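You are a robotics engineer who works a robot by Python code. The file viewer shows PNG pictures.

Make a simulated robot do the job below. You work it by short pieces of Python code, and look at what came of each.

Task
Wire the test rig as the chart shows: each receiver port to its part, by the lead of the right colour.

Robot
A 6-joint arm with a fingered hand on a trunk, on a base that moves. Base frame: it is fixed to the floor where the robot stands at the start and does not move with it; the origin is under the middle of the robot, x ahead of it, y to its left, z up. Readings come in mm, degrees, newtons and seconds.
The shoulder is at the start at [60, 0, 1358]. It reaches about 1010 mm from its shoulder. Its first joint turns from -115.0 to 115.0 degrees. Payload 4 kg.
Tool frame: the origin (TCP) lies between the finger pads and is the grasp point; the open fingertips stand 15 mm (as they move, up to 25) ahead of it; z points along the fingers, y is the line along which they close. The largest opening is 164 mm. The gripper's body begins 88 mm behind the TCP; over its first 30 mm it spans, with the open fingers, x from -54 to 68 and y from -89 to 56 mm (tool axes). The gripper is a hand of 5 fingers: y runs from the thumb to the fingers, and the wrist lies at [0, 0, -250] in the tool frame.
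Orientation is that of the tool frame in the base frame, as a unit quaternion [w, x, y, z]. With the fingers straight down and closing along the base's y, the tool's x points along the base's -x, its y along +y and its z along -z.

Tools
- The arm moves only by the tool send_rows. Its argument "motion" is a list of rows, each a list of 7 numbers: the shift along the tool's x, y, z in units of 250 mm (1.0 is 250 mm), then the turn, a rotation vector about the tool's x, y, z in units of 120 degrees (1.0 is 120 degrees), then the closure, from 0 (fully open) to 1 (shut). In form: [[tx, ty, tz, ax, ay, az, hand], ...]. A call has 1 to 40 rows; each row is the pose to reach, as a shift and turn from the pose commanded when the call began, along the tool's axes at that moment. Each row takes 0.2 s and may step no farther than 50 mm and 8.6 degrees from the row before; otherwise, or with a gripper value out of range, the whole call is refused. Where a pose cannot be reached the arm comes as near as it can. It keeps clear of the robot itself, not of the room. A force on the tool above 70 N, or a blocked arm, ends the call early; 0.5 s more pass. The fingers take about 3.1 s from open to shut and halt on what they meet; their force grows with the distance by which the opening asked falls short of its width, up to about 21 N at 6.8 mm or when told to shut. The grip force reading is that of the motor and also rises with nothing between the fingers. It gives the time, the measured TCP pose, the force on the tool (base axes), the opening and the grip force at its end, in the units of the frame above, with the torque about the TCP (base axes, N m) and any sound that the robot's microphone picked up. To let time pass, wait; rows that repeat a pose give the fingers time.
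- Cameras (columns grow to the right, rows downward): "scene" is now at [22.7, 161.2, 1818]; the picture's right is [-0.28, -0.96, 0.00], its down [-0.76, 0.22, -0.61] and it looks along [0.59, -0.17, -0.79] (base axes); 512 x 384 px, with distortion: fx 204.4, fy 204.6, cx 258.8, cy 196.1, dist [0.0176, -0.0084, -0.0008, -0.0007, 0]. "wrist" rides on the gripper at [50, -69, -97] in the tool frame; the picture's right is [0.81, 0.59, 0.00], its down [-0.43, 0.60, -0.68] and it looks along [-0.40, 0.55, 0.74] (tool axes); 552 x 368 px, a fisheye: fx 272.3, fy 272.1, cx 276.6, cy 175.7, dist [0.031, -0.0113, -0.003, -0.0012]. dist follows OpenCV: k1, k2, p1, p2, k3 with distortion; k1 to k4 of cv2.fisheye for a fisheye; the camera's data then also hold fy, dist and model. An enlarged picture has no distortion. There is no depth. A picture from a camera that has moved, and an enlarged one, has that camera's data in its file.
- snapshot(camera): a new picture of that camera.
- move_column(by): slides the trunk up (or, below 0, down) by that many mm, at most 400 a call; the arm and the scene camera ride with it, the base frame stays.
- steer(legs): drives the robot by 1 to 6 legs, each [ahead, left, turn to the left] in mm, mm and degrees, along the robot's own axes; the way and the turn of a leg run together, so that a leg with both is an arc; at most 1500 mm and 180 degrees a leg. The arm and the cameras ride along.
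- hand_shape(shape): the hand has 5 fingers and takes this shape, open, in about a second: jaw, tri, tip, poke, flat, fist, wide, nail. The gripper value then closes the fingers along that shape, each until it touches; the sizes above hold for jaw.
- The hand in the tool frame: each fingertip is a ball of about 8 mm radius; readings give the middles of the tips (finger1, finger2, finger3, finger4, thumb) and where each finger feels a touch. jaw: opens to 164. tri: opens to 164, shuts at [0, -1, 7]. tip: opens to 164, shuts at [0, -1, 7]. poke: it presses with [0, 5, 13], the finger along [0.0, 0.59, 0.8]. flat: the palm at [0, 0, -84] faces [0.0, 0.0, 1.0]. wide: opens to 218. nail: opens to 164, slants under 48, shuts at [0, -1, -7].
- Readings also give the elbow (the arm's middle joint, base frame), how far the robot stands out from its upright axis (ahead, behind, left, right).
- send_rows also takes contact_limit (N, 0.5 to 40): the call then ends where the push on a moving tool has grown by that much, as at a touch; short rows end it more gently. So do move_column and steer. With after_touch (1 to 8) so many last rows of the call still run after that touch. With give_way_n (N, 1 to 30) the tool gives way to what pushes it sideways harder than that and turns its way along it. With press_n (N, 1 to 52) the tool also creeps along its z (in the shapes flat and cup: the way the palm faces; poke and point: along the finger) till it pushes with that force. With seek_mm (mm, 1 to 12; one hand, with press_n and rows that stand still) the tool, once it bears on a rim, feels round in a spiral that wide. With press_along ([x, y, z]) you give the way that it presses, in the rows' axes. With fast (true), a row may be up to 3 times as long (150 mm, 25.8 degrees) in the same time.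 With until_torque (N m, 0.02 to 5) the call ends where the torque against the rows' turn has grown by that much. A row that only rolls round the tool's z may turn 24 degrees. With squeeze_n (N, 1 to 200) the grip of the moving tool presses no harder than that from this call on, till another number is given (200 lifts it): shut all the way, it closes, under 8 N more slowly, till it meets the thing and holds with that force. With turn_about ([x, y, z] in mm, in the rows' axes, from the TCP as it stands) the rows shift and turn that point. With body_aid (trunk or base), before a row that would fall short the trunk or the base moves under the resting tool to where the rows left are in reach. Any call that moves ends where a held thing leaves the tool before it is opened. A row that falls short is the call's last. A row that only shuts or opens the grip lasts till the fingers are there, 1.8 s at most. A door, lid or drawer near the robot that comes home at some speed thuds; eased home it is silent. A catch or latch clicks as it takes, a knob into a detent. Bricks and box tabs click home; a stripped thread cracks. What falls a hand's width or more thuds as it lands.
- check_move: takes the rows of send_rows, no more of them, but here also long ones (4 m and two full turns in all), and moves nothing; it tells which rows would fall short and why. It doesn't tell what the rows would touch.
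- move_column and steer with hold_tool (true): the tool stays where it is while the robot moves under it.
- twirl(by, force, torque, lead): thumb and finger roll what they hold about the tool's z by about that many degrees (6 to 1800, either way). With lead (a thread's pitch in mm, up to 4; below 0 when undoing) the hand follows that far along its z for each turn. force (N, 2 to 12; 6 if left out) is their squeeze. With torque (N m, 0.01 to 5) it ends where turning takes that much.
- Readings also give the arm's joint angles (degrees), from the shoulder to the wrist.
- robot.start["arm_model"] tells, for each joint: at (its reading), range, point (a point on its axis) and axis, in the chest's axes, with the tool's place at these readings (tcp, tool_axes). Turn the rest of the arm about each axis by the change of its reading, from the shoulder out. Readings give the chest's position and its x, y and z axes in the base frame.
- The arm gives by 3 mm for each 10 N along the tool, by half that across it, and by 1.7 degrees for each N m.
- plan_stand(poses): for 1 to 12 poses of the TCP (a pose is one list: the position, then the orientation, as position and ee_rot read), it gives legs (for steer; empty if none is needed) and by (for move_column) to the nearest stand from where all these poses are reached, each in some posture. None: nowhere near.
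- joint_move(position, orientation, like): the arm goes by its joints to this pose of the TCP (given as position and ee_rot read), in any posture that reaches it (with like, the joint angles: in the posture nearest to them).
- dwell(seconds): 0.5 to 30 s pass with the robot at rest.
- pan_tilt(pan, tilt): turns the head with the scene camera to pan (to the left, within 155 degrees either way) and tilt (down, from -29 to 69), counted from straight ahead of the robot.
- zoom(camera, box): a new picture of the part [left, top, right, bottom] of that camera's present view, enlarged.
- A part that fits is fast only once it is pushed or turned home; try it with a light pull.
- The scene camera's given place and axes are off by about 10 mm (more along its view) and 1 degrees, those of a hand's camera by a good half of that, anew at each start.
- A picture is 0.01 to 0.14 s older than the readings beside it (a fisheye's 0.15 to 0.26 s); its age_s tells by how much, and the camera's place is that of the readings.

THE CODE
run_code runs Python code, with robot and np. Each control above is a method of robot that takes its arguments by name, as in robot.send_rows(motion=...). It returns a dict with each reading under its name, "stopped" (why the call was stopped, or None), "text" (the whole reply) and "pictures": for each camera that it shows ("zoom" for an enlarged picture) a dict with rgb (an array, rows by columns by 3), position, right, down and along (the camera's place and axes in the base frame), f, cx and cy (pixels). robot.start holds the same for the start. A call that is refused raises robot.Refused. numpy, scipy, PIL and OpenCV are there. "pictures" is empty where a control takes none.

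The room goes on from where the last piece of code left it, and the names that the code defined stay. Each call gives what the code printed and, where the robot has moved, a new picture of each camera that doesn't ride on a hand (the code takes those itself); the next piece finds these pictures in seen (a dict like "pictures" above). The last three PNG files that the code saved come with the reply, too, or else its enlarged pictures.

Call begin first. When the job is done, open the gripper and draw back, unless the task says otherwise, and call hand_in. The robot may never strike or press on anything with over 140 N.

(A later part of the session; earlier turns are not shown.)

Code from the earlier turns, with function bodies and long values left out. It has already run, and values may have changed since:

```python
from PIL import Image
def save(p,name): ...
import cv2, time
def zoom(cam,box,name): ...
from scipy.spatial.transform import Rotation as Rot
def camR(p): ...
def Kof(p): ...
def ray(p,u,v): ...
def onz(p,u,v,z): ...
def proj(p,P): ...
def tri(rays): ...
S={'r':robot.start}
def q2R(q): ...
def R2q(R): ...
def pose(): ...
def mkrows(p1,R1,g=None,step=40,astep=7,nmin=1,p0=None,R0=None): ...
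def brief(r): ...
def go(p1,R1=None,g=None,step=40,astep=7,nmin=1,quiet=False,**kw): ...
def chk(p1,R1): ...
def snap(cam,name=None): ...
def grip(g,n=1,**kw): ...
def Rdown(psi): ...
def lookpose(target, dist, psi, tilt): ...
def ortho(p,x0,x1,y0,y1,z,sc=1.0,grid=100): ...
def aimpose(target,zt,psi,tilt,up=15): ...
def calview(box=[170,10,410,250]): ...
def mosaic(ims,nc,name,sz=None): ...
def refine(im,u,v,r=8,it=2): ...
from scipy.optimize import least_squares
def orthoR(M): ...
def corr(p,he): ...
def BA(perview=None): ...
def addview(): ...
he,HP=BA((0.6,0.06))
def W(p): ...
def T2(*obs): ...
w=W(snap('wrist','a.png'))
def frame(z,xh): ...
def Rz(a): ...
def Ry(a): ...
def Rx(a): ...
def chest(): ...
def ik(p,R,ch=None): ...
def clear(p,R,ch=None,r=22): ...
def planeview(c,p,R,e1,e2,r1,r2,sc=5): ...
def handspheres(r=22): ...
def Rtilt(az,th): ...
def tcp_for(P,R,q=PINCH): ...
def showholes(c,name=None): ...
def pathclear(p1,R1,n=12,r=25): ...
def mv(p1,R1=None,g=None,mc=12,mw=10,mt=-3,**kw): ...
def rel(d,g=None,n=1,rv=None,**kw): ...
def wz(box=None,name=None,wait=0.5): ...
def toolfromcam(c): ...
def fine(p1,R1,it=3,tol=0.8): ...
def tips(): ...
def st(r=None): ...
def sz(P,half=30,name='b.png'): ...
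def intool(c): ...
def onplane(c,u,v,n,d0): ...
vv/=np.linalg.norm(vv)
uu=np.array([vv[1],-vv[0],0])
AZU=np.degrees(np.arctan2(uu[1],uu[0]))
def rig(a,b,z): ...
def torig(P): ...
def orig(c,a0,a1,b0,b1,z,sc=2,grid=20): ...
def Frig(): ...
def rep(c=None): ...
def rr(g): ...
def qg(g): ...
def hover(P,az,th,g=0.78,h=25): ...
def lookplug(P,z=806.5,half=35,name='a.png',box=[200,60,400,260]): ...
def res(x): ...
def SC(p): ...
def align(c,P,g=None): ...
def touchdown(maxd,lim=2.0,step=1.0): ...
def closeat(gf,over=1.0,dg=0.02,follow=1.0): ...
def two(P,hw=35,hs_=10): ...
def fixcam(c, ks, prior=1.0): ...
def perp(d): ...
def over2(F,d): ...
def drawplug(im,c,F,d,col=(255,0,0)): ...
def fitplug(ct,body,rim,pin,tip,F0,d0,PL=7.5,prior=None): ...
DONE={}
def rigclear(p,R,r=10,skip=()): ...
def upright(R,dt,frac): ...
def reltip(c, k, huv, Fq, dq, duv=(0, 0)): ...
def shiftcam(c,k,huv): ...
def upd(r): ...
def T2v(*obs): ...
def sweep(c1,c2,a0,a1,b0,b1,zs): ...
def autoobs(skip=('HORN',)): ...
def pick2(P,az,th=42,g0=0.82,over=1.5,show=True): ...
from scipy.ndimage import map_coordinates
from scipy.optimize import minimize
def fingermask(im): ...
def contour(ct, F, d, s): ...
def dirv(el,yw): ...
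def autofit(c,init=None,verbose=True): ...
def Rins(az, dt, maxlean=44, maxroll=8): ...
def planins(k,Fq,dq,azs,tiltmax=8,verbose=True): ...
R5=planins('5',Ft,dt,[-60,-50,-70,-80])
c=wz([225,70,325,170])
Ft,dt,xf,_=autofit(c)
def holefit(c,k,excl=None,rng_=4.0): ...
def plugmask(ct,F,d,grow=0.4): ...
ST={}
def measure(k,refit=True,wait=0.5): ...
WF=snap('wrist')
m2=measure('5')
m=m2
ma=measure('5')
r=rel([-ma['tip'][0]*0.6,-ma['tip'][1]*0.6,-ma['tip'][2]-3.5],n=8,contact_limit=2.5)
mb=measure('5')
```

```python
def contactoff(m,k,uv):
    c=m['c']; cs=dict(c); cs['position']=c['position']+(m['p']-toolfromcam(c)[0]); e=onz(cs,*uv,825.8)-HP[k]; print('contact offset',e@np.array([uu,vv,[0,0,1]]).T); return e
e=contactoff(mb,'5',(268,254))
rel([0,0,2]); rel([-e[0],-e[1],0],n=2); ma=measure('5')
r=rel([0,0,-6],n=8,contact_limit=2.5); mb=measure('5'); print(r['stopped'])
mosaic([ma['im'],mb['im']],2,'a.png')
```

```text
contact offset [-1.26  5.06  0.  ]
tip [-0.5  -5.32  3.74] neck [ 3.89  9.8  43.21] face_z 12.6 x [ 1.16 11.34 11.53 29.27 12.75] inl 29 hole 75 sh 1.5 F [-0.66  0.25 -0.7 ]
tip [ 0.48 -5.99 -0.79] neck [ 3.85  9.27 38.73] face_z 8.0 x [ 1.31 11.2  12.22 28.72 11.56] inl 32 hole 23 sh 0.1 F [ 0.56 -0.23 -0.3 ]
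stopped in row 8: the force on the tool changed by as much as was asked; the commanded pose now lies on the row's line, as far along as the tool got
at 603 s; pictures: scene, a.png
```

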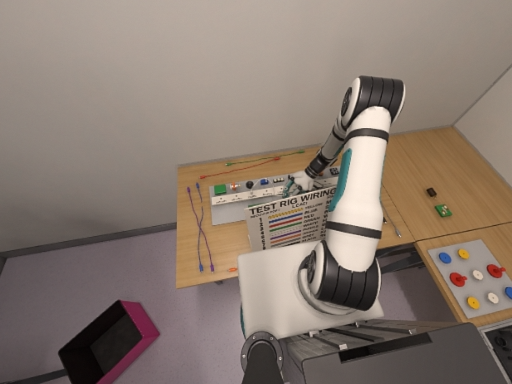

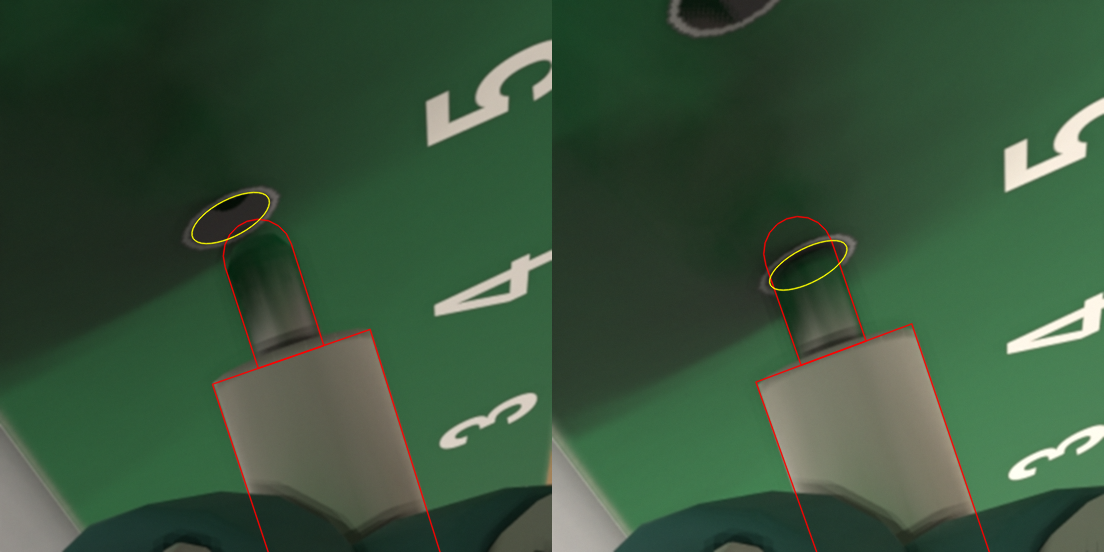

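```python
ims=[]
for da,db,dz in [(-1.5,-4,-1),(-1.5,-4,-1),(-1,-3,-1)]:
    r=rel(uu*da+vv*db+[0,0,dz],n=3); m=measure('5'); ims.append(m['im']); rep()
mosaic(ims,3,'a.png')
```

```text
tip [ 0.3  -4.55 -2.98] neck [ 3.43  4.87 38.35] face_z 6.3 x [ 1.94  9.69 10.76 36.29  8.5 ] inl 28 hole 23 sh 1.2 F [-0.12  1.26  2.7 ]
tcp [ 10.    -9.18 864.8 ] F [-0.12  1.26  2.7 ] f2/3 [ 8.2 10.5  6. ] [-6.3  7.1  5.6] touch [None, None, [-3.8, 6.4, 9.8], None, None] gap 8.0 ff 9.3 
tip [ 0.82 -9.91 -2.03] neck [ 1.39  4.79 37.84] face_z 6.9 x [ 0.32 14.13 15.68 28.05  7.67] inl 25 hole 20 sh 1.4 F [0.92 1.33 2.7 ]
tcp [  9.64 -15.25 864.8 ] F [0.92 1.33 2.7 ] f2/3 [ 8.  10.1  4.7] [-6.1  8.1  6.1] touch [None, None, [-4.0, 5.9, 9.6], None, None] gap 8.0 ff 9.1 
tip [ 0.59 -8.29 -3.27] neck [ 0.31  6.12 36.71] face_z 5.7 x [-0.24 15.84 17.29 28.01  6.39] inl 26 hole 19 sh 0.5 F [0.62 0.47 6.6 ]
tcp [  9.61 -18.52 863.6 ] F [0.62 0.47 6.6 ] f2/3 [7.7 9.9 6.1] [-6.1  8.1  6.1] touch [None, None, [-4.0, 7.5, 11.4], None, None] gap 8.0 ff 9.0
at 607 s; pictures: scene, a.png
```

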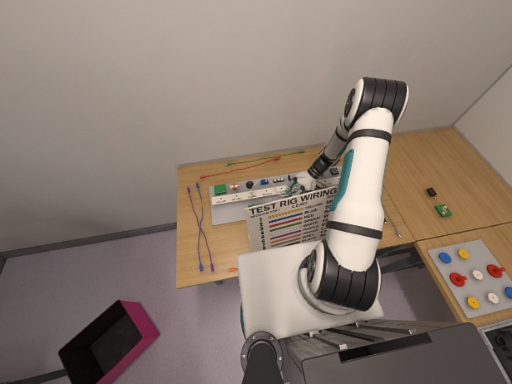

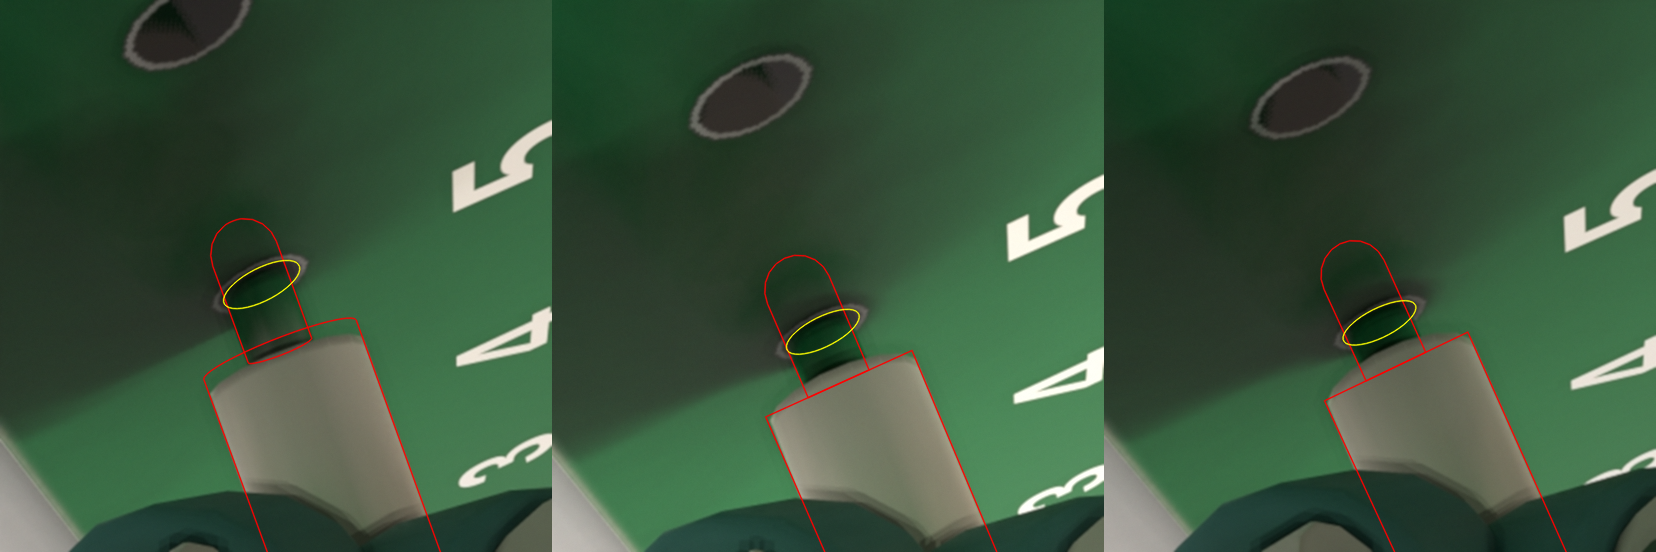

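```python
def pushhome(k,maxn=6,fmax=13,step=1.8):
    ims=[]; snapd=False
    for i in range(maxn):
        S['heard']=None
        r=rel([0,0,-step],n=3); snapd=snapd or (S['heard'] is not None)
        upd(robot.dwell(seconds=0.5)); snapd=snapd or (S['heard'] is not None)
        f=np.array(S['r']['mean force'])@np.array([uu,vv,[0,0,1]]).T; print('z',round(pose()[0][2],1),'F',f,'snap',snapd)
        if snapd and f[2]>9.5 or f[2]>fmax: break
    c=wz([235,85,325,175],wait=0); return snapd,c
ok,c=pushhome('5'); save(c,'a.png'); rep(); p,R=pose(); print('seated neck in tool',R.T@(HP['5']+[0,0,33]-p))
```

```text
z 863.6 F [0.55 0.43 7.22] snap False
z 862.7 F [0.36 0.68 7.46] snap False
z 860.7 F [-0.59  0.25  7.92] snap False
   >> heard: snap
z 858.2 F [0.23 0.75 9.89] snap True
tcp [  7.48 -16.19 858.2 ] F [0.48 0.3  9.6 ] f2/3 [ 7.8 10.8  5.7] [-6.1  8.1  6.1] touch [None, [5.5, 10.7, 9.6], [-4.3, 6.6, 11.4], None, None] gap 8.3 ff 9.9 
seated neck in tool [ 1.39 13.23 11.67]
at 613 s; pictures: scene, a.png
```

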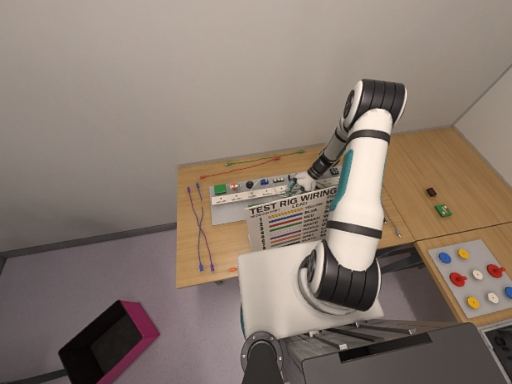

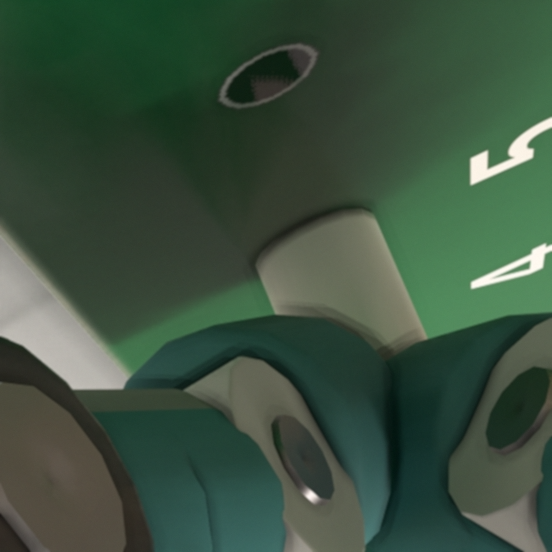

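```python
def release(k,col,pull=True):
    DONE[k]=col
    for i in range(6):
        rel([0,0,1.3],n=2); upd(robot.dwell(seconds=0.5)); f=S['r']['mean force'][2]
        if f<(-1.2 if pull else 1.0): break
    print('pull',f,'z',pose()[0][2]); c=wz([235,85,325,175],wait=0)
    grip(0.87,3); R=pose()[1]
    rel(-R[:,1]*8+[0,0,12],n=4); rel(-R[:,1]*20+[0,0,40],n=4); print('after',Frig()); return c
c=release('5','white')
mv(rig(130,-110,990),Rtilt(AZU-90,0),g=0.6)
def overview(name='b.png',P=None,half=62): return SC(sz(rig(90,0,830) if P is None else P,half,name))
c2=wz([150,0,430,280]); mosaic([c['rgb'],c2['rgb']],2,'a.png'); overview()
```

```text
pull -2.91 z 859.5
after [ 0.22  0.05 -0.1 ]
at 625 s; pictures: scene, a.png, b.png
```

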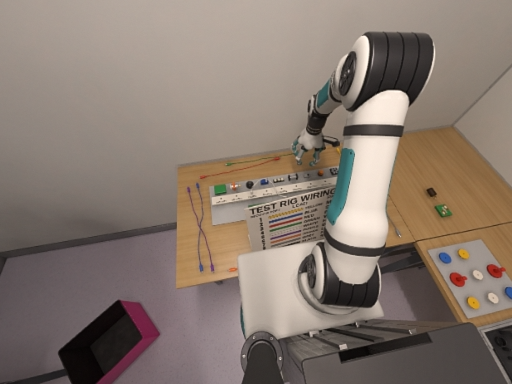

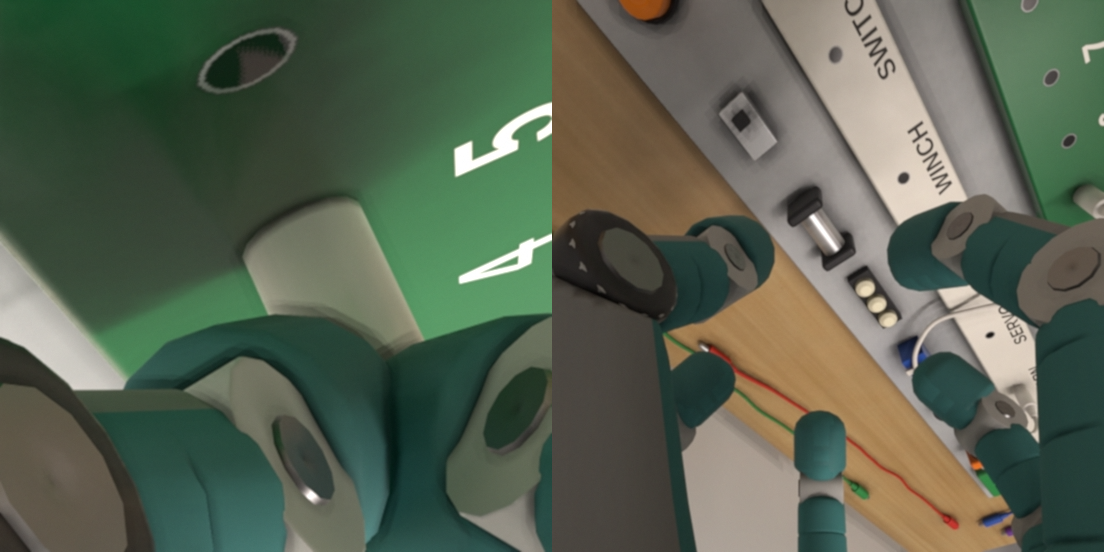

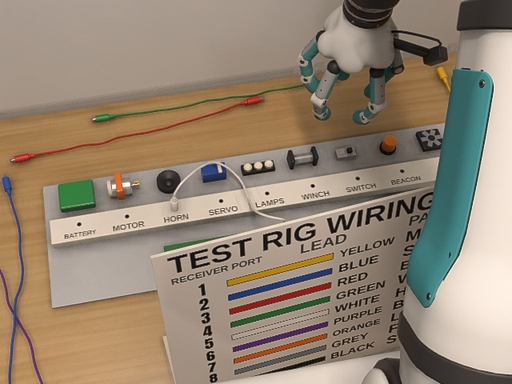

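```python
def topview(a,b,az,z=1080,name=None,zz=840):
    p,R=aimpose(rig(a,b,830),z,AZU+az-90,18,up=14); mv(p,R,g=0.0); c=wz([165,0,425,260])
    return c
mv(rig(130,-60,1060),Rtilt(AZU-90,0),g=0.0)
cA=topview(90,60,-90)
mv(rig(130,60,1080),Rtilt(AZU+180,0)); mv(rig(130,60,1080),Rtilt(AZU+100,0))
cB=topview(90,60,90)
mosaic([orig(cA,-60,220,-120,260,860,2),orig(cB,-60,220,-120,260,860,2)],2,'a.png')
```

```text
at 636 s; pictures: scene, a.png
```

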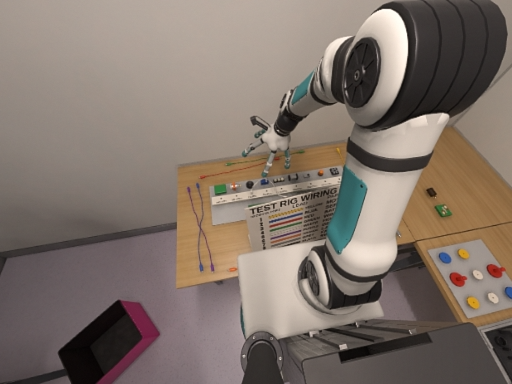

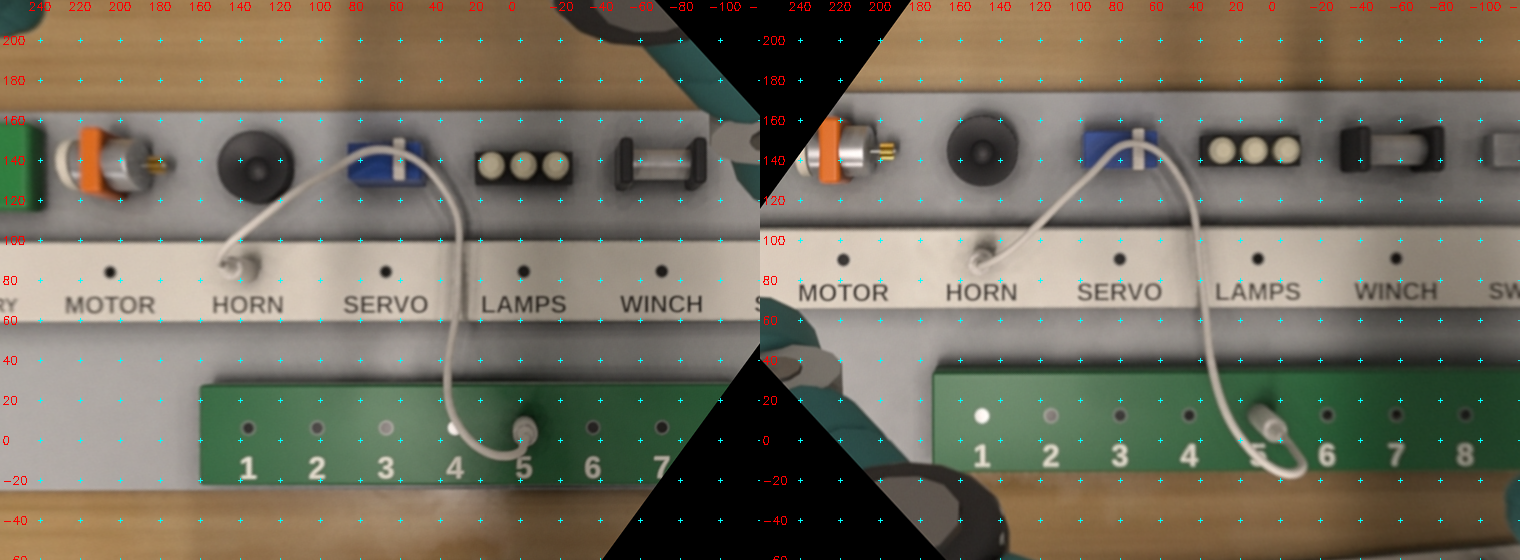

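```python
def survey(P,az,th=30,h=75,half=45,g=0.62,name='a.png'):
    R=Rtilt(AZU+az,th); mv(tcp_for(np.array(P)+[0,0,h],R,qg(g))+R[:,0]*0,R,g=g)
    return lookplug(P,z=809.5,half=half,name=name,box=[200,50,410,260])
P=rig(246.1,370.7,809.5); R=Rtilt(AZU+94,44); print(clear(tcp_for(P,R,qg(.97)),R))
for az in (75,90,105,120):
    R=Rtilt(AZU+az,-46); p=HP['BATTERY']-R@np.array([0,-16,32]); print(az,clear(p,R,r=10),rigclear(p,R))
mv(rig(220,300,1000),Rtilt(AZU+94,10),g=0.62)
c=survey(rig(245,385,809.5),94)
```

```text
{'q': array([-15.,  83.,  52.,  58.,  53.,  60.]), 'm': 27.7, 'chart': 87.0, 'wall': 33.0, 'table': -5.7}
75 {'q': array([-42.,  84.,  44., -24.,  93., 154.]), 'm': -11.6, 'chart': 88.0, 'wall': 162.0, 'table': 39.5} [(13.5, 'rail', 24), (27.4, 'battery', 0), (34.5, 'plate', 24)]
90 {'q': array([-45.,  78.,  58., -31.,  82., 149.]), 'm': -1.2, 'chart': 126.0, 'wall': 195.0, 'table': 39.5} [(13.5, 'rail', 24), (28.8, 'battery', 0), (34.5, 'plate', 24)]
105 {'q': array([-48.,  72.,  70., -40.,  72., 147.]), 'm': 9.1, 'chart': 157.0, 'wall': 229.0, 'table': 39.5} [(13.5, 'rail', 24), (30.8, 'battery', 0), (34.5, 'plate', 24)]
120 {'q': array([-50.,  66.,  82., -50.,  62., 146.]), 'm': 19.1, 'chart': 171.0, 'wall': 247.0, 'table': 39.5} [(13.5, 'rail', 24), (33.2, 'battery', 0), (34.5, 'plate', 24)]
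at 640 s; pictures: scene, a.png
```

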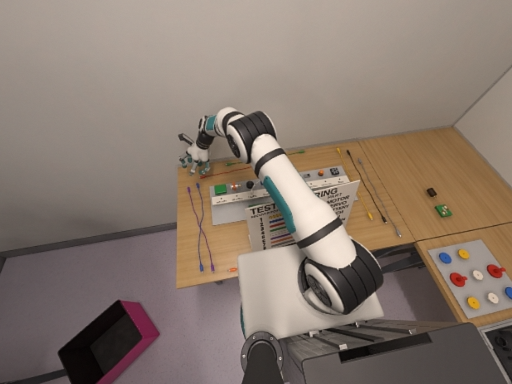

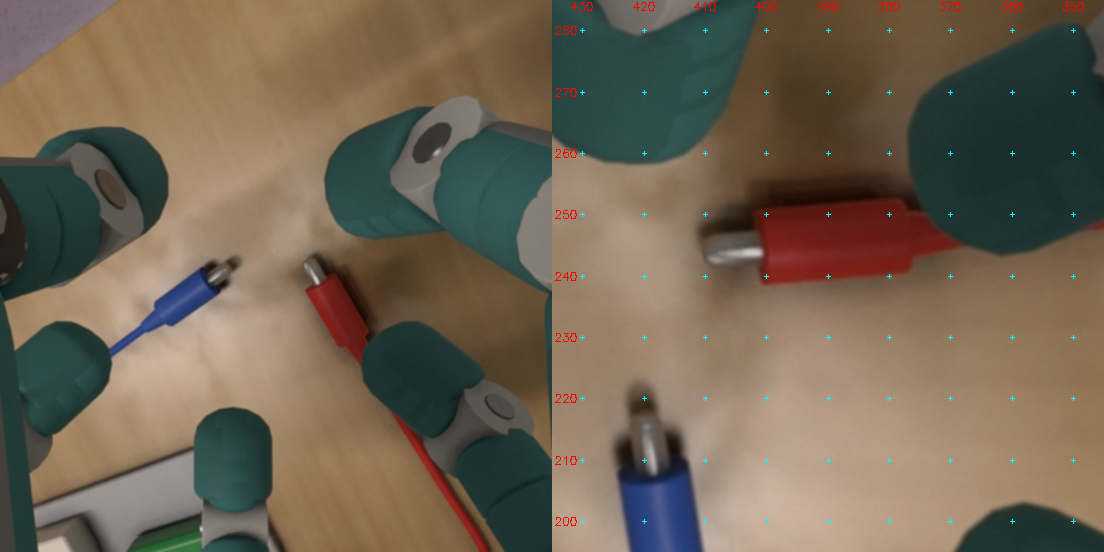

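```python
def pick(P,az,th=44,gf=0.97,g0=0.82):
    R=Rtilt(AZU+az,th); P=np.array(P,float); cl=clear(tcp_for(P,R,qg(gf)),R,r=12); print(cl)
    assert cl and cl['m']>2 and cl['chart']>15 and cl['wall']>8
    mv(tcp_for(P+[0,0,20],R,qg(g0)),R,g=g0)
    c=wz([200,60,400,260]); p,R_=toolfromcam(c); p=(p+pose()[0])/2; d=P-(p+R_@qg(g0))
    rel([d[0],d[1],d[2]+6],n=2)
    c=wz([200,60,400,260]); p,R_=toolfromcam(c); p=(p+pose()[0])/2; d=P-(p+R_@qg(g0))
    if np.linalg.norm(d[:2])>1.2: rel([d[0],d[1],0])
    stp=touchdown(14,2.0); tz=tips()[1:3,2]; print('touch',bool(stp),'tips z',tz,S['r'].get('touch'))
    if tz.mean()>811:
        stp=touchdown(5,2.0); tz=tips()[1:3,2]; print('again',bool(stp),tz)
    c0=wz([220,80,380,240],wait=0); im0=c0['rgb'].copy(); cv2.circle(im0,tuple(proj(c0,P).astype(int).tolist()),5,(255,255,0),1)
    p,R_=toolfromcam(c0); p=(p+pose()[0])/2; e=p+R_@qg(g0)-P; print('mid-P',e@np.array([uu,vv,[0,0,1]]).T)
    if tz.mean()>811.5: Image.fromarray(im0).save('a.png'); raise RuntimeError('tips high')
    if np.linalg.norm(e[:2])>1.8: rel([-e[0],-e[1],0])
    closeat(gf,over=1.0,dg=0.021); upd(robot.dwell(seconds=0.5)); rep()
    rel([0,0,18],n=5); c=wz([230,80,320,170]); rep()
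    F,d,x,inl=autofit(c); ST.update(F=F,d=d,x=x,inl=inl)
    mosaic([im0,drawplug(c['rgb'].copy(),intool(c),F,d,(255,255,0))],2,'a.png')
pick(rig(246.8,370.7,809.5),94)
```

```text
{'q': array([-15.,  83.,  52.,  58.,  53.,  60.]), 'm': 27.8, 'chart': 88.0, 'wall': 33.0, 'table': -0.1}
touch True tips z [808.74 807.99] [None, [13.0, 26.5, 10.7], [-13.1, 26.2, 12.2], None, None]
mid-P [-0.27 -0.68 -0.47]
tcp [246.53 371.32 818.3 ] F [-1.21  0.07  1.3 ] f2/3 [6.8 8.3 5.5] [-7.   8.9  4.6] touch None gap 10.0 ff 15.8 
tcp [246.28 370.66 835.8 ] F [ 0.2  -0.04  0.4 ] f2/3 [6.8 8.3 5.5] [-7.4  8.   5. ] touch None gap 10.0 ff 15.4 
fit neck [-1.89 10.89 19.42] elev,yaw [45.97 -6.07] F [ -5.37 -11.92  43.02] inliers 30
at 651 s; pictures: scene, a.png
```

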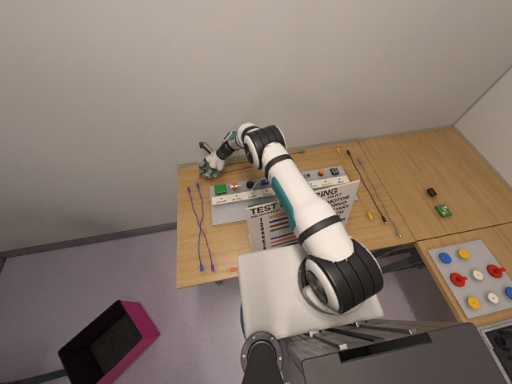

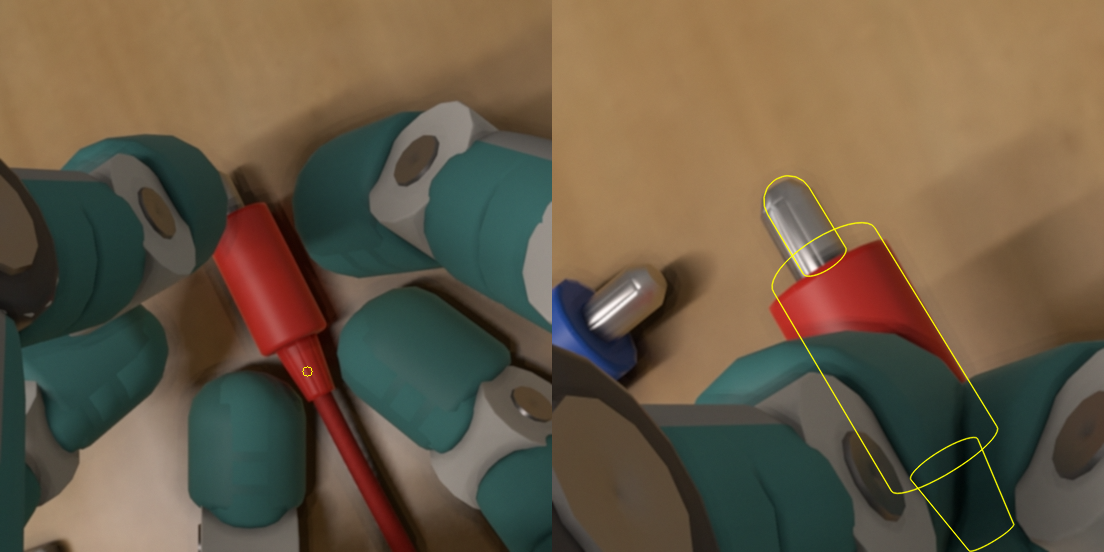

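```python
c=wz([240,90,310,160],'a.png',wait=0); ct=intool(c); print(ct['f'])
```

```text
2055.6
at 651 s; pictures: a.png
```

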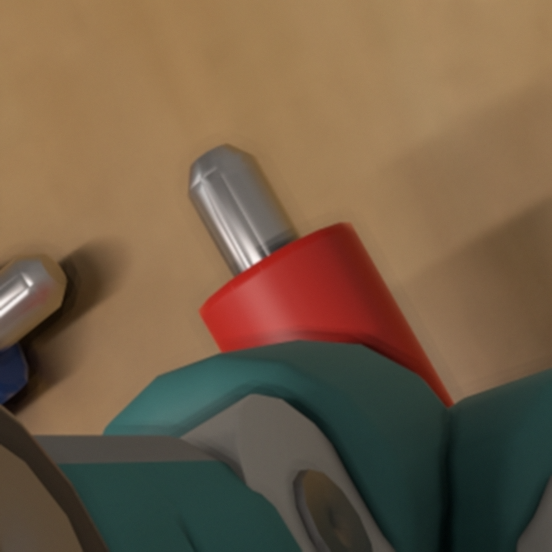

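```python
F1,d1=fitplug(ct,[(201,314),(211,333),(221,351),(353,227),(400,311),(450,399)],[(207,299),(236,276),(268,256),(300,237),(335,224)],[(191,198),(212,235),(235,274),(254,158),(276,196),(298,235)],[(226,144),(192,165),(205,152)],[0,-15,26],[0,-0.75,0.65])
print('pinch pt',F1-30*d1,'elev',np.degrees(np.arctan2(d1[2],-d1[1])))
print(onplane(ct,276,269,[1,0,0],0))
```

```text
F [  0.1  -18.35  26.17] d [-0.02 -0.82  0.57] PL,r [6.82 2.56] rms 0.085
pinch pt [0.76 6.22 8.97] elev 35.00618656369744
[  0.   -18.08  26.64]
at 651 s; pictures: none, as the robot has not moved
```

```python
def contour(ct,F,d,s=None):
    o=ct['position']; w=F-o; n=np.cross(d,w); n/=np.linalg.norm(n); m=np.cross(n,d)
    if m@w<0: m=-m
    D=abs(w@m); P=[];Nn=[]
    for r_,ts in [(6,[-0.8,-1.6,-2.4,-3.2,-4,-6,-8,-10,-13,-16]),(2.58,np.linspace(1.8,6.3,6))]:
        k=r_/D
        for sg in (1,-1):
            e=sg*n*np.sqrt(1-k*k)-m*k
            for t in ts: P.append(F+d*t+e*r_); Nn.append(e)
    for a in np.radians([-72,-60,-48,-35,-18,0,18,35,48,60,72]):
        e=np.sin(a)*n-np.cos(a)*m*(1 if w@d>0 else -1); P.append(F+6*e); Nn.append(d*0.9+e*0.4*abs(np.sin(a)))
    dd=d-w*(d@w)/(w@w); dd/=np.linalg.norm(dd)
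    for a in np.radians([-55,-30,0,30,55]):
        e=np.sin(a)*n+np.cos(a)*dd; P.append(F+6.8*d+2.5*e); Nn.append(e)
    P=np.array(P);Nn=np.array(Nn); uv=proj(ct,P); nv=proj(ct,P+Nn*0.5)-uv; nv/=np.linalg.norm(nv,axis=1)[:,None]
    return uv,nv
CW=np.r_[[1]*5,[0.25]*5,[1]*5,[0.25]*5,np.ones(12+11+5)]
def autofit(c,init=None,verbose=True,hole=None):
    ct=intool(c); im=c['rgb']; sc=ct['f']/150
    fm=cv2.dilate(fingermask(im),np.ones((int(sc*0.7)|1,)*2,np.uint8)); fm=np.maximum.accumulate(fm,axis=0)
    L=im.astype(np.float32)/18
    def grads(sig):
        b=cv2.GaussianBlur(L,(0,0),sig); return cv2.Sobel(b,cv2.CV_32F,1,0)*sig/8,cv2.Sobel(b,cv2.CV_32F,0,1)*sig/8
    def un(x): d=dirv(x[3],x[4]); return np.array(x[:3])+30*d,d
    ft=np.array(S['r']['fingertips'])[1:3].mean(0)
    X0=np.array([ft[0]*0.7,8,8.5,39,0.]); SD=np.array([1.2,2.5,2.5,10,12.])
    def score(x,gx,gy,pw):
        uv,nv=contour(ct,*un(x)); i=np.clip(uv.round().astype(int),0,551); ok=(fm[i[:,1],i[:,0]]==0)&(uv.min(1)>0)&(uv.max(1)<551)
        g=np.linalg.norm(gx[i[:,1],i[:,0]]*nv[:,:1]+gy[i[:,1],i[:,0]]*nv[:,1:],axis=1)
        t=np.linalg.norm(gx[i[:,1],i[:,0]]*nv[:,1:]-gy[i[:,1],i[:,0]]*nv[:,:1],axis=1)
        return -(np.tanh(np.maximum(0,g-0.7*t)/0.5)*ok*CW).sum()+pw*(((x-X0)/SD)**2).sum()
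    g1=grads(sc*0.35); rng=np.random.default_rng(0)
    cand=X0+rng.normal(size=(2500,5))*SD*0.9
    if init is not None: cand=np.vstack([cand[:300],np.array(init)+rng.normal(size=(400,5))*[0.5,0.8,0.8,2.5,2.5]])
    sv=np.array([score(x,*g1,0.3) for x in cand]); best=[]
    for x in cand[np.argsort(sv)[:6]]:
        r_=minimize(score,x,args=(*g1,0.3),method='Nelder-Mead',options=dict(initial_simplex=np.vstack([x,x+np.diag([1,1.5,1.5,3,3])]),maxfev=250)); best.append((r_.fun,r_.x))
    x=min(best,key=lambda b:b[0])[1]
    gx,gy=grads(max(1.0,sc*0.1))
    for rad in (0.7,0.45,0.3):
        uv,nv=contour(ct,*un(x)); ts=np.arange(-rad*sc,rad*sc,0.25); Q=uv[:,None]+nv[:,None]*ts[None,:,None]
        g=np.sqrt(sum((map_coordinates(gx[...,k],[Q[...,1],Q[...,0]],order=1)*nv[:,:1]+map_coordinates(gy[...,k],[Q[...,1],Q[...,0]],order=1)*nv[:,1:])**2 for k in range(3)))
        j=g.argmax(1); E=uv+nv*ts[j][:,None]; i=np.clip(E.round().astype(int),0,551)
        wgt=np.tanh(g.max(1)/0.15)*(fm[i[:,1],i[:,0]]==0)*(j>0)*(j<len(ts)-1)
        def res(x):
            u2,n2=contour(ct,*un(x)); return np.concatenate([((u2-E)*nv).sum(1)/sc/0.1*wgt,(x-X0)/SD*1.2])
        so=least_squares(res,x,loss='soft_l1'); x=so.x
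    F,d=un(x); inl=int(((abs(so.fun[:-5])<1.5)&(wgt>0.4)).sum())
    if verbose: print('fit pinch',x[:3],'elev,yaw',x[3:],'F',F,'inliers',inl)
    return F,d,x,inl
def drawplug(im,c,F,d,col=(255,255,0)):
    d=np.array(d,float)/np.linalg.norm(d); e1,e2=perp(d); t=np.linspace(0,2*np.pi,40)[:,None]; ring=np.cos(t)*e1+np.sin(t)*e2
    def hull(P): 
        h=cv2.convexHull((proj(c,P)*16).astype(np.int32)); cv2.polylines(im,[h],True,col,1,cv2.LINE_AA,4)
    hull(np.vstack([F+6*ring,F-24*d+6*ring]))
    hull(np.vstack([F+2.58*ring,F+7.3*d+2.58*ring,F+9*d+1.4*ring]))
    return im
F,d,x,inl=autofit(c); ST.update(F=F,d=d,x=x,inl=inl); Image.fromarray(drawplug(c['rgb'].copy(),ct,F,d)).save('a.png')
RB=planins('BATTERY',F,d,[115,105,125])
```

```text
fit pinch [1.09 5.78 8.01] elev,yaw [34.55 -1.15] F [  0.49 -18.92  25.02] inliers 38
plan cost,az,lean,roll,tilt,m,chart,rig [  1.4 115.   52.5   0.    3.2   9.1 159.    9.9]
at 651 s; pictures: a.png
```

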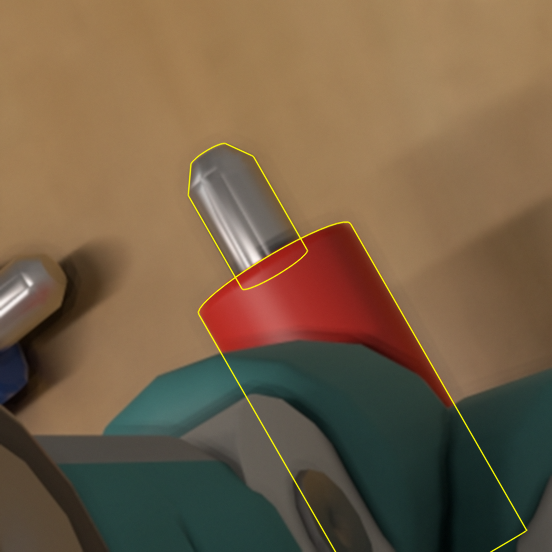

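```python
def planins(k,Fq,dq,azs,leanmax=46,verbose=True):
    out=[]; el=np.degrees(np.arctan2(dq[2],-dq[1]))
    for az in azs:
        d=np.array([np.cos(np.radians(AZU+az)),np.sin(np.radians(AZU+az)),0])
        l1=min(leanmax,90-el)
        for lean in np.arange(l1-9,l1+0.1,3):
            for ro in range(-16,17,4):
                R=Rot.from_rotvec(d*np.radians(ro)).as_matrix()@Rtilt(AZU+az,-lean); tl=np.degrees(np.arccos(-(R@dq)[2]))
                if tl>22: continue
                p=HP[k]-R@Fq; c_=clear(p,R,r=10); c2=clear(p+[0,0,40],R,r=10)
                if c_ is None or c2 is None: continue
                m=min(c_['m'],c2['m']); rc=rigclear(p,R)[0]
                cost=max(0,tl-3)*0.6+max(0,8-m)*2+max(0,40-c_['chart'])*0.5+max(0,8-rc[0])*1.0+max(0,25-c_['wall'])+abs(az-azs[0])*0.05
                out.append((cost,az,round(lean,1),ro,round(tl,1),m,c_['chart'],rc[0],rc,R))
    out.sort(key=lambda o:o[0])
    if verbose: print('plan cost,az,lean,roll,tilt,m,chart,rig',np.round(out[0][:-2],1),out[0][-2])
    return out[0][-1]
def measure(k,refit=True,wait=0.5):
    wc=intool(WF); u,v=proj(wc,ST['F']+4*ST['d']).round().astype(int).tolist()
    c=wz([u-38,v-44,u+38,v+32],wait=wait); ct=intool(c)
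    if refit:
        F,d,x,inl=autofit(c,ST['x'],False); ST.update(F=F,d=d,x=x,inl=inl)
    F,d=ST['F'],ST['d']; huv,sc_=holefit(c,k,plugmask(ct,F,d),3.0)
    if sc_<14: huv=proj(c,HP[k])
    o,r_=ray(c,*huv); w_=HP[k]-o; sh=w_-r_*(w_@r_); p,R=toolfromcam(c); p=p+sh
    pr=pose()[0]; p=p+r_*((pr-p)@r_)*0.4
    B_=np.array([uu,vv,[0,0,1]]); tip=p+R@(F+9*d)-HP[k]; neck=p+R@(F-30*d)-HP[k]; face=p+R@F-HP[k]
    im=drawplug(c['rgb'].copy(),ct,F,d); t=np.linspace(0,2*np.pi,40); cs=dict(c); cs['position']=c['position']+sh
    cv2.polylines(im,[(proj(cs,HP[k]+3.15*np.stack([np.cos(t),np.sin(t),0*t],1))*16).astype(np.int32)],True,(0,255,255),1,cv2.LINE_AA,4)
    print(f"tip {B_@tip} neck {B_@neck} face_z {face[2]:.1f} x {ST['x']} inl {ST['inl']} hole {sc_:.0f} sh {np.linalg.norm(sh):.1f} F {Frig()}")
    return dict(tip=tip,neck=neck,face=face,im=im,c=c,p=p,R=R,hs=sc_,ray=r_)
def lineup(k,R,h0=14):
    mv(HP[k]+[0,0,h0]-R@(ST['F']+9*ST['d']),R,step=30,astep=6)
    m=measure(k); rel(-m['tip']+[0,0,4],n=4); m2=measure(k)
    mosaic([m['im'],m2['im']],2,'a.png'); return m2
RB=planins('BATTERY',F,d,[110,120,100])
mv(rig(215,350,900),Rtilt(AZU+100,20),astep=6)
mv(rig(130,325,925),Rtilt(AZU+108,-25),astep=6)
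m=lineup('BATTERY',RB); overview(P=rig(150,180,830))
```

```text
plan cost,az,lean,roll,tilt,m,chart,rig [  3.9 110.   46.    0.    9.5  12.1 166.   10.7] (10.7, 'rail', 24)
tip [-0.37  2.42 14.26] neck [ 2.77 -4.13 52.58] face_z 23.1 x [ 1.03  5.68  7.97 33.43 -1.09] inl 41 hole 75 sh 0.1 F [ 0.06 -0.63  0.1 ]
tip [ 0.21 -0.5   5.63] neck [ 3.41 -6.99 43.95] face_z 14.5 x [ 1.    5.76  8.18 33.62 -1.19] inl 41 hole 60 sh 0.7 F [-0.66  0.25 -0.2 ]
at 660 s; pictures: scene, a.png, b.png
```

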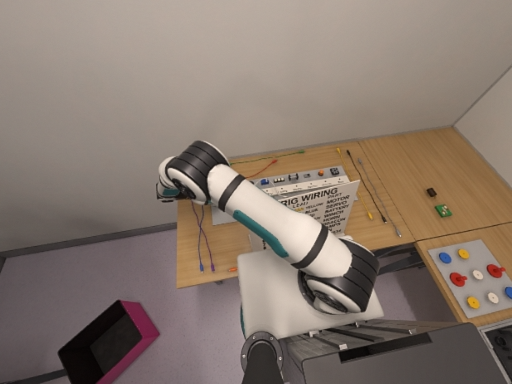

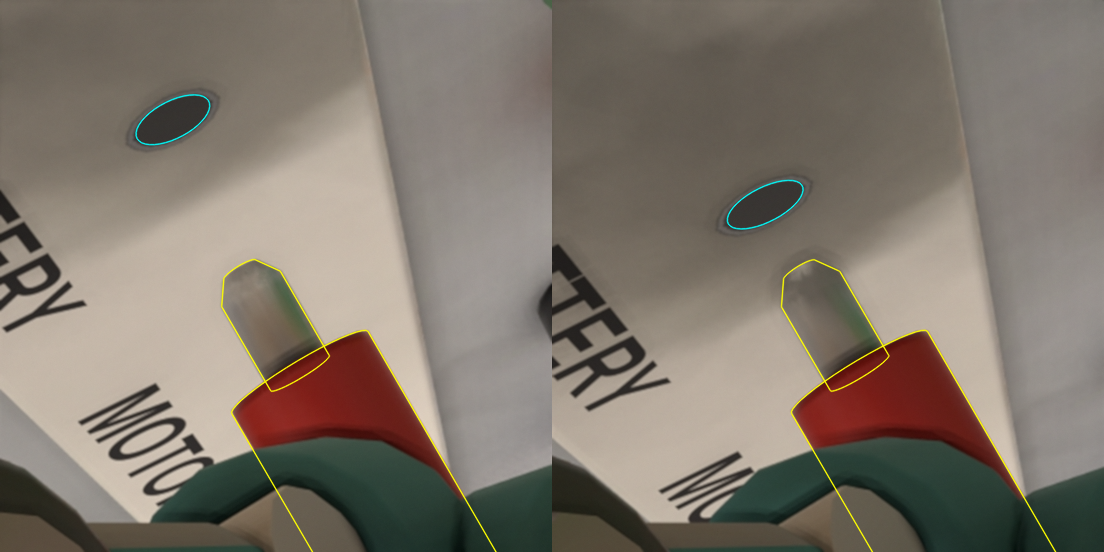

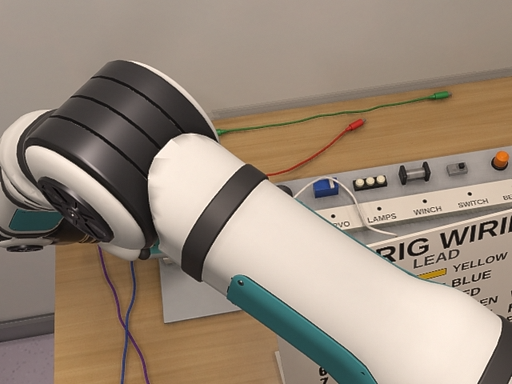

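```python
def enter(k,m):
    rel([-m['tip'][0],-m['tip'][1],min(0,-m['tip'][2]+2.5)],n=3); ma=measure(k)
    r=rel([-ma['tip'][0]*0.7,-ma['tip'][1]*0.7,-ma['tip'][2]-4],n=8,contact_limit=2.5); mb=measure(k); print('contact' if r['stopped'] else 'no contact')
    mosaic([ma['im'],mb['im']],2,'a.png'); return mb
m=enter('BATTERY',m)
```

```text
tip [ 0.89 -0.39  2.69] neck [ 4.05 -7.09 40.98] face_z 11.5 x [ 0.84  5.88  8.43 33.35 -0.96] inl 40 hole 58 sh 0.5 F [-0.48 -0.3   0.3 ]
tip [0.95 0.56 1.23] neck [ 4.06 -6.34 39.49] face_z 10.1 x [ 0.82  6.12  8.69 33.03 -0.81] inl 41 hole 48 sh 0.9 F [0.04 0.2  0.9 ]
contact
at 664 s; pictures: scene, a.png
```

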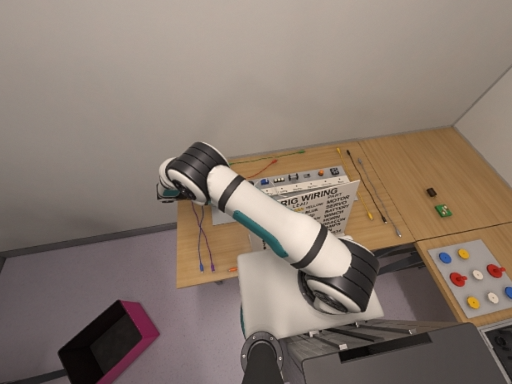

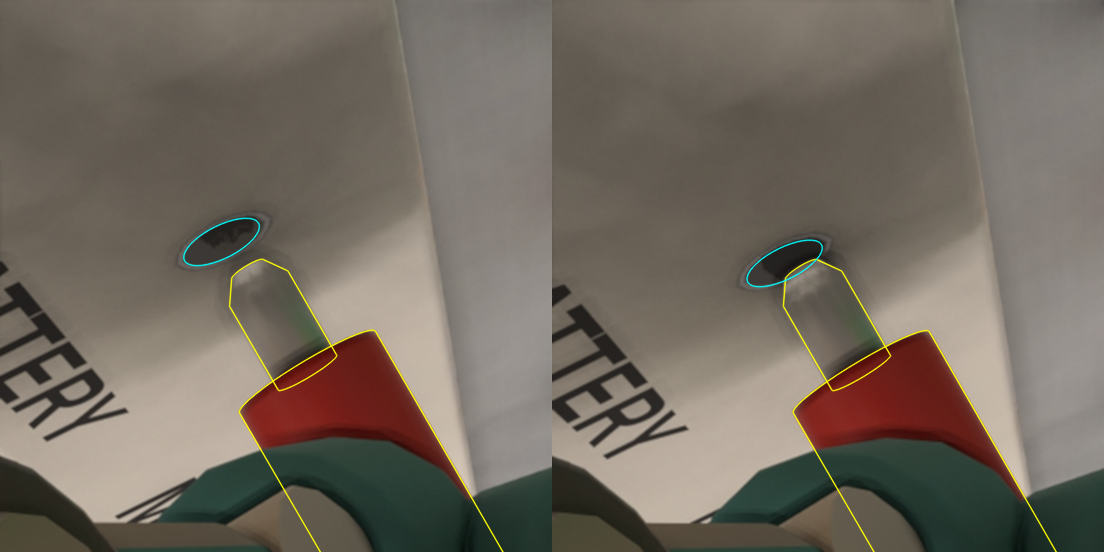

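```python
_measure0=measure
ST['bias']=0.0
def measure(k,refit=True,wait=0.5):
    m=_measure0(k,refit,wait); b=ST['bias']
    m['tip']=m['tip']+m['ray']*b; m['face']=m['face']+m['ray']*b
    return m
def enter(k,m,tries=3):
    ims=[]
    for t in range(tries):
        rel([-m['tip'][0],-m['tip'][1],-m['tip'][2]+2.5],n=3); ma=measure(k)
        r=rel([-ma['tip'][0]*0.7,-ma['tip'][1]*0.7,-ma['tip'][2]-4.5],n=9,contact_limit=2.5); m=measure(k); ims+=[ma['im'],m['im']]
        print('contact' if r['stopped'] else 'no contact','tip',m['tip'],'bias',ST['bias'])
        if m['tip'][2]<-1.3: break
        if not r['stopped']: continue
        db=float(np.clip(m['tip'][2]/-m['ray'][2],-5,6)); 
        if np.linalg.norm((m['tip']+m['ray']*db)[:2])<1.0: break
        ST['bias']+=db; m['tip']=m['tip']+m['ray']*db
        rel([0,0,2.5]); m['tip'][2]+=2.5
    mosaic(ims[-4:],2,'a.png'); return m
db=m['tip'][2]/-m['ray'][2]; ST['bias']=db; m['tip']=m['tip']+m['ray']*db; print(db,m['tip']); rel([0,0,2.5]); m['tip'][2]+=2.5
m=enter('BATTERY',m)
```

```text
3.3120114083776455 [ 1.48 -2.24  0.  ]
tip [-0.14  1.91  4.13] neck [ 3.11 -4.81 42.41] face_z 13.0 x [ 0.95  5.82  8.23 33.26 -1.17] inl 40 hole 62 sh 0.5 F [ 0.26  0.25 -0.6 ]
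tip [ 0.28  1.32 -1.48] neck [ 3.55 -4.98 36.87] face_z 7.4 x [ 0.89  6.02  8.76 33.81 -1.32] inl 37 hole 16 sh 1.6 F [ 0.27  1.17 -0.9 ]
contact tip [ 0.68 -1.67 -2.65] bias 3.3120114083776455
at 668 s; pictures: scene, a.png
```

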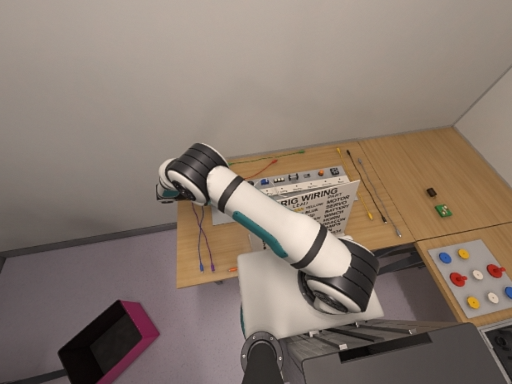

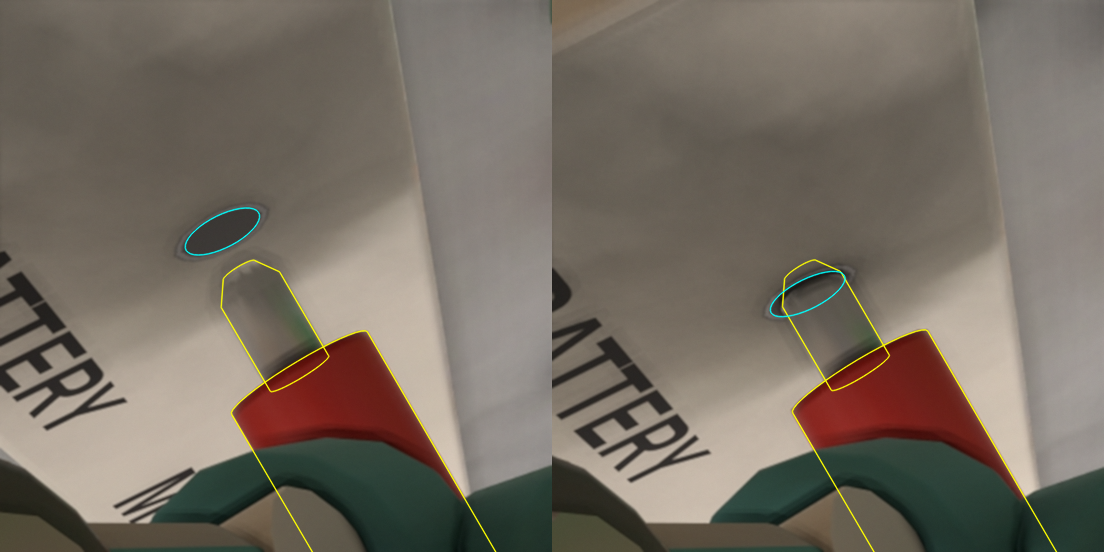

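```python
def seat(k,m,q=None):
    ft=np.array(S['r']['fingertips'])[1:3].mean(0)
    if q is None: q=np.array([0.5*ft[0]+0.5*ST['x'][0]-0.3,11.5,11.3])
    off=HP[k]-(m['p']+m['R']@q); off[2]=0; print('stand up by',off@np.array([uu,vv,[0,0,1]]).T)
    n=max(2,int(np.ceil(np.linalg.norm(off)/4))); ims=[]
    for i in range(n):
        rel(off/n+[0,0,-min(1.0,2.5/n)],n=3); upd(robot.dwell(seconds=0.5)); print(' F',np.array(S['r']['mean force'])@np.array([uu,vv,[0,0,1]]).T,torig(pose()[0]))
    c1=wz([235,85,325,175],wait=0)
    ok,c=pushhome(k,maxn=8,fmax=12.5); p,R=pose(); print('seated neck in tool',R.T@(HP[k]+[0,0,33]-p),S['r']['fingertips'][1:3])
    mosaic([c1['rgb'],c['rgb']],2,'a.png'); return ok
ok=seat('BATTERY',m)
```

```text
stand up by [-4.65 10.59  0.  ]
 F [ 0.64 -1.34  2.31] [ 83.38 312.36 863.5 ]
 F [ 0.61 -1.46  3.65] [ 81.31 315.9  863.7 ]
 F [ 0.5  -1.64  4.88] [ 80.57 319.87 862.6 ]
z 861.9 F [ 0.63 -1.25  7.81] snap False
z 861.4 F [ 0.27 -1.17  9.38] snap False
z 858.6 F [ 0.64 -1.64  7.81] snap False
   >> heard: snap
z 857.5 F [ 0.48 -1.87 11.17] snap True
seated neck in tool [ 0.46 12.61 11.4 ] [[7.0, 9.6, 5.0], [-6.1, 8.5, 4.7]]
at 679 s; pictures: scene, a.png
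```

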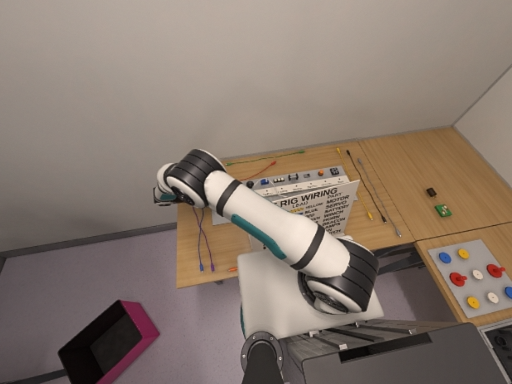

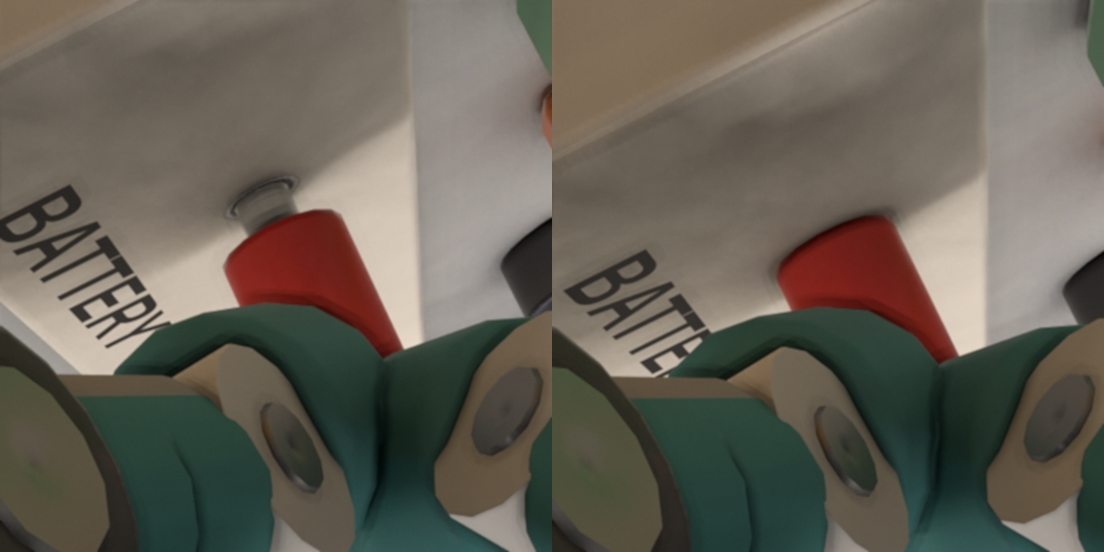

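```python
c=release('BATTERY','red')
mv(rig(120,330,1000),Rtilt(AZU+120,0),g=0.62)
mv(rig(180,150,1030),Rtilt(AZU+190,0)); mv(rig(230,20,1000),Rtilt(AZU-80,0))
overview(P=rig(150,150,830))
cc=survey(rig(275,20,809.5),-70,half=50)
```

```text
pull -1.44 z 857.2
after [-0.27  0.16  0.  ]
Traceback (most recent call last):
  File "code115", line 6, in <module>
    cc=survey(rig(275,20,809.5),-70,half=50)
  File "code106", line 3, in survey
    R=Rtilt(AZU+az,th); mv(tcp_for(np.array(P)+[0,0,h],R,qg(g))+R[:,0]*0,R,g=g)
                        ~~^^^^^^^^^^^^^^^^^^^^^^^^^^^^^^^^^^^^^^^^^^^^^^^^^^^^^
  File "code28", line 15, in mv
    if c is None or c['m']<1.5 or c['chart']<mc or c['wall']<mw or c['table']<mt: raise RuntimeError(f'unsafe path {c}')
                                                                                  ^^^^^^^^^^^^^^^^^^^^^^^^^^^^^^^^^^^^^^
RuntimeError: unsafe path {'m': 29.8, 'chart': 177.0, 'wall': -0.0, 'table': 76.3}
at 694 s; pictures: scene, b.png
```

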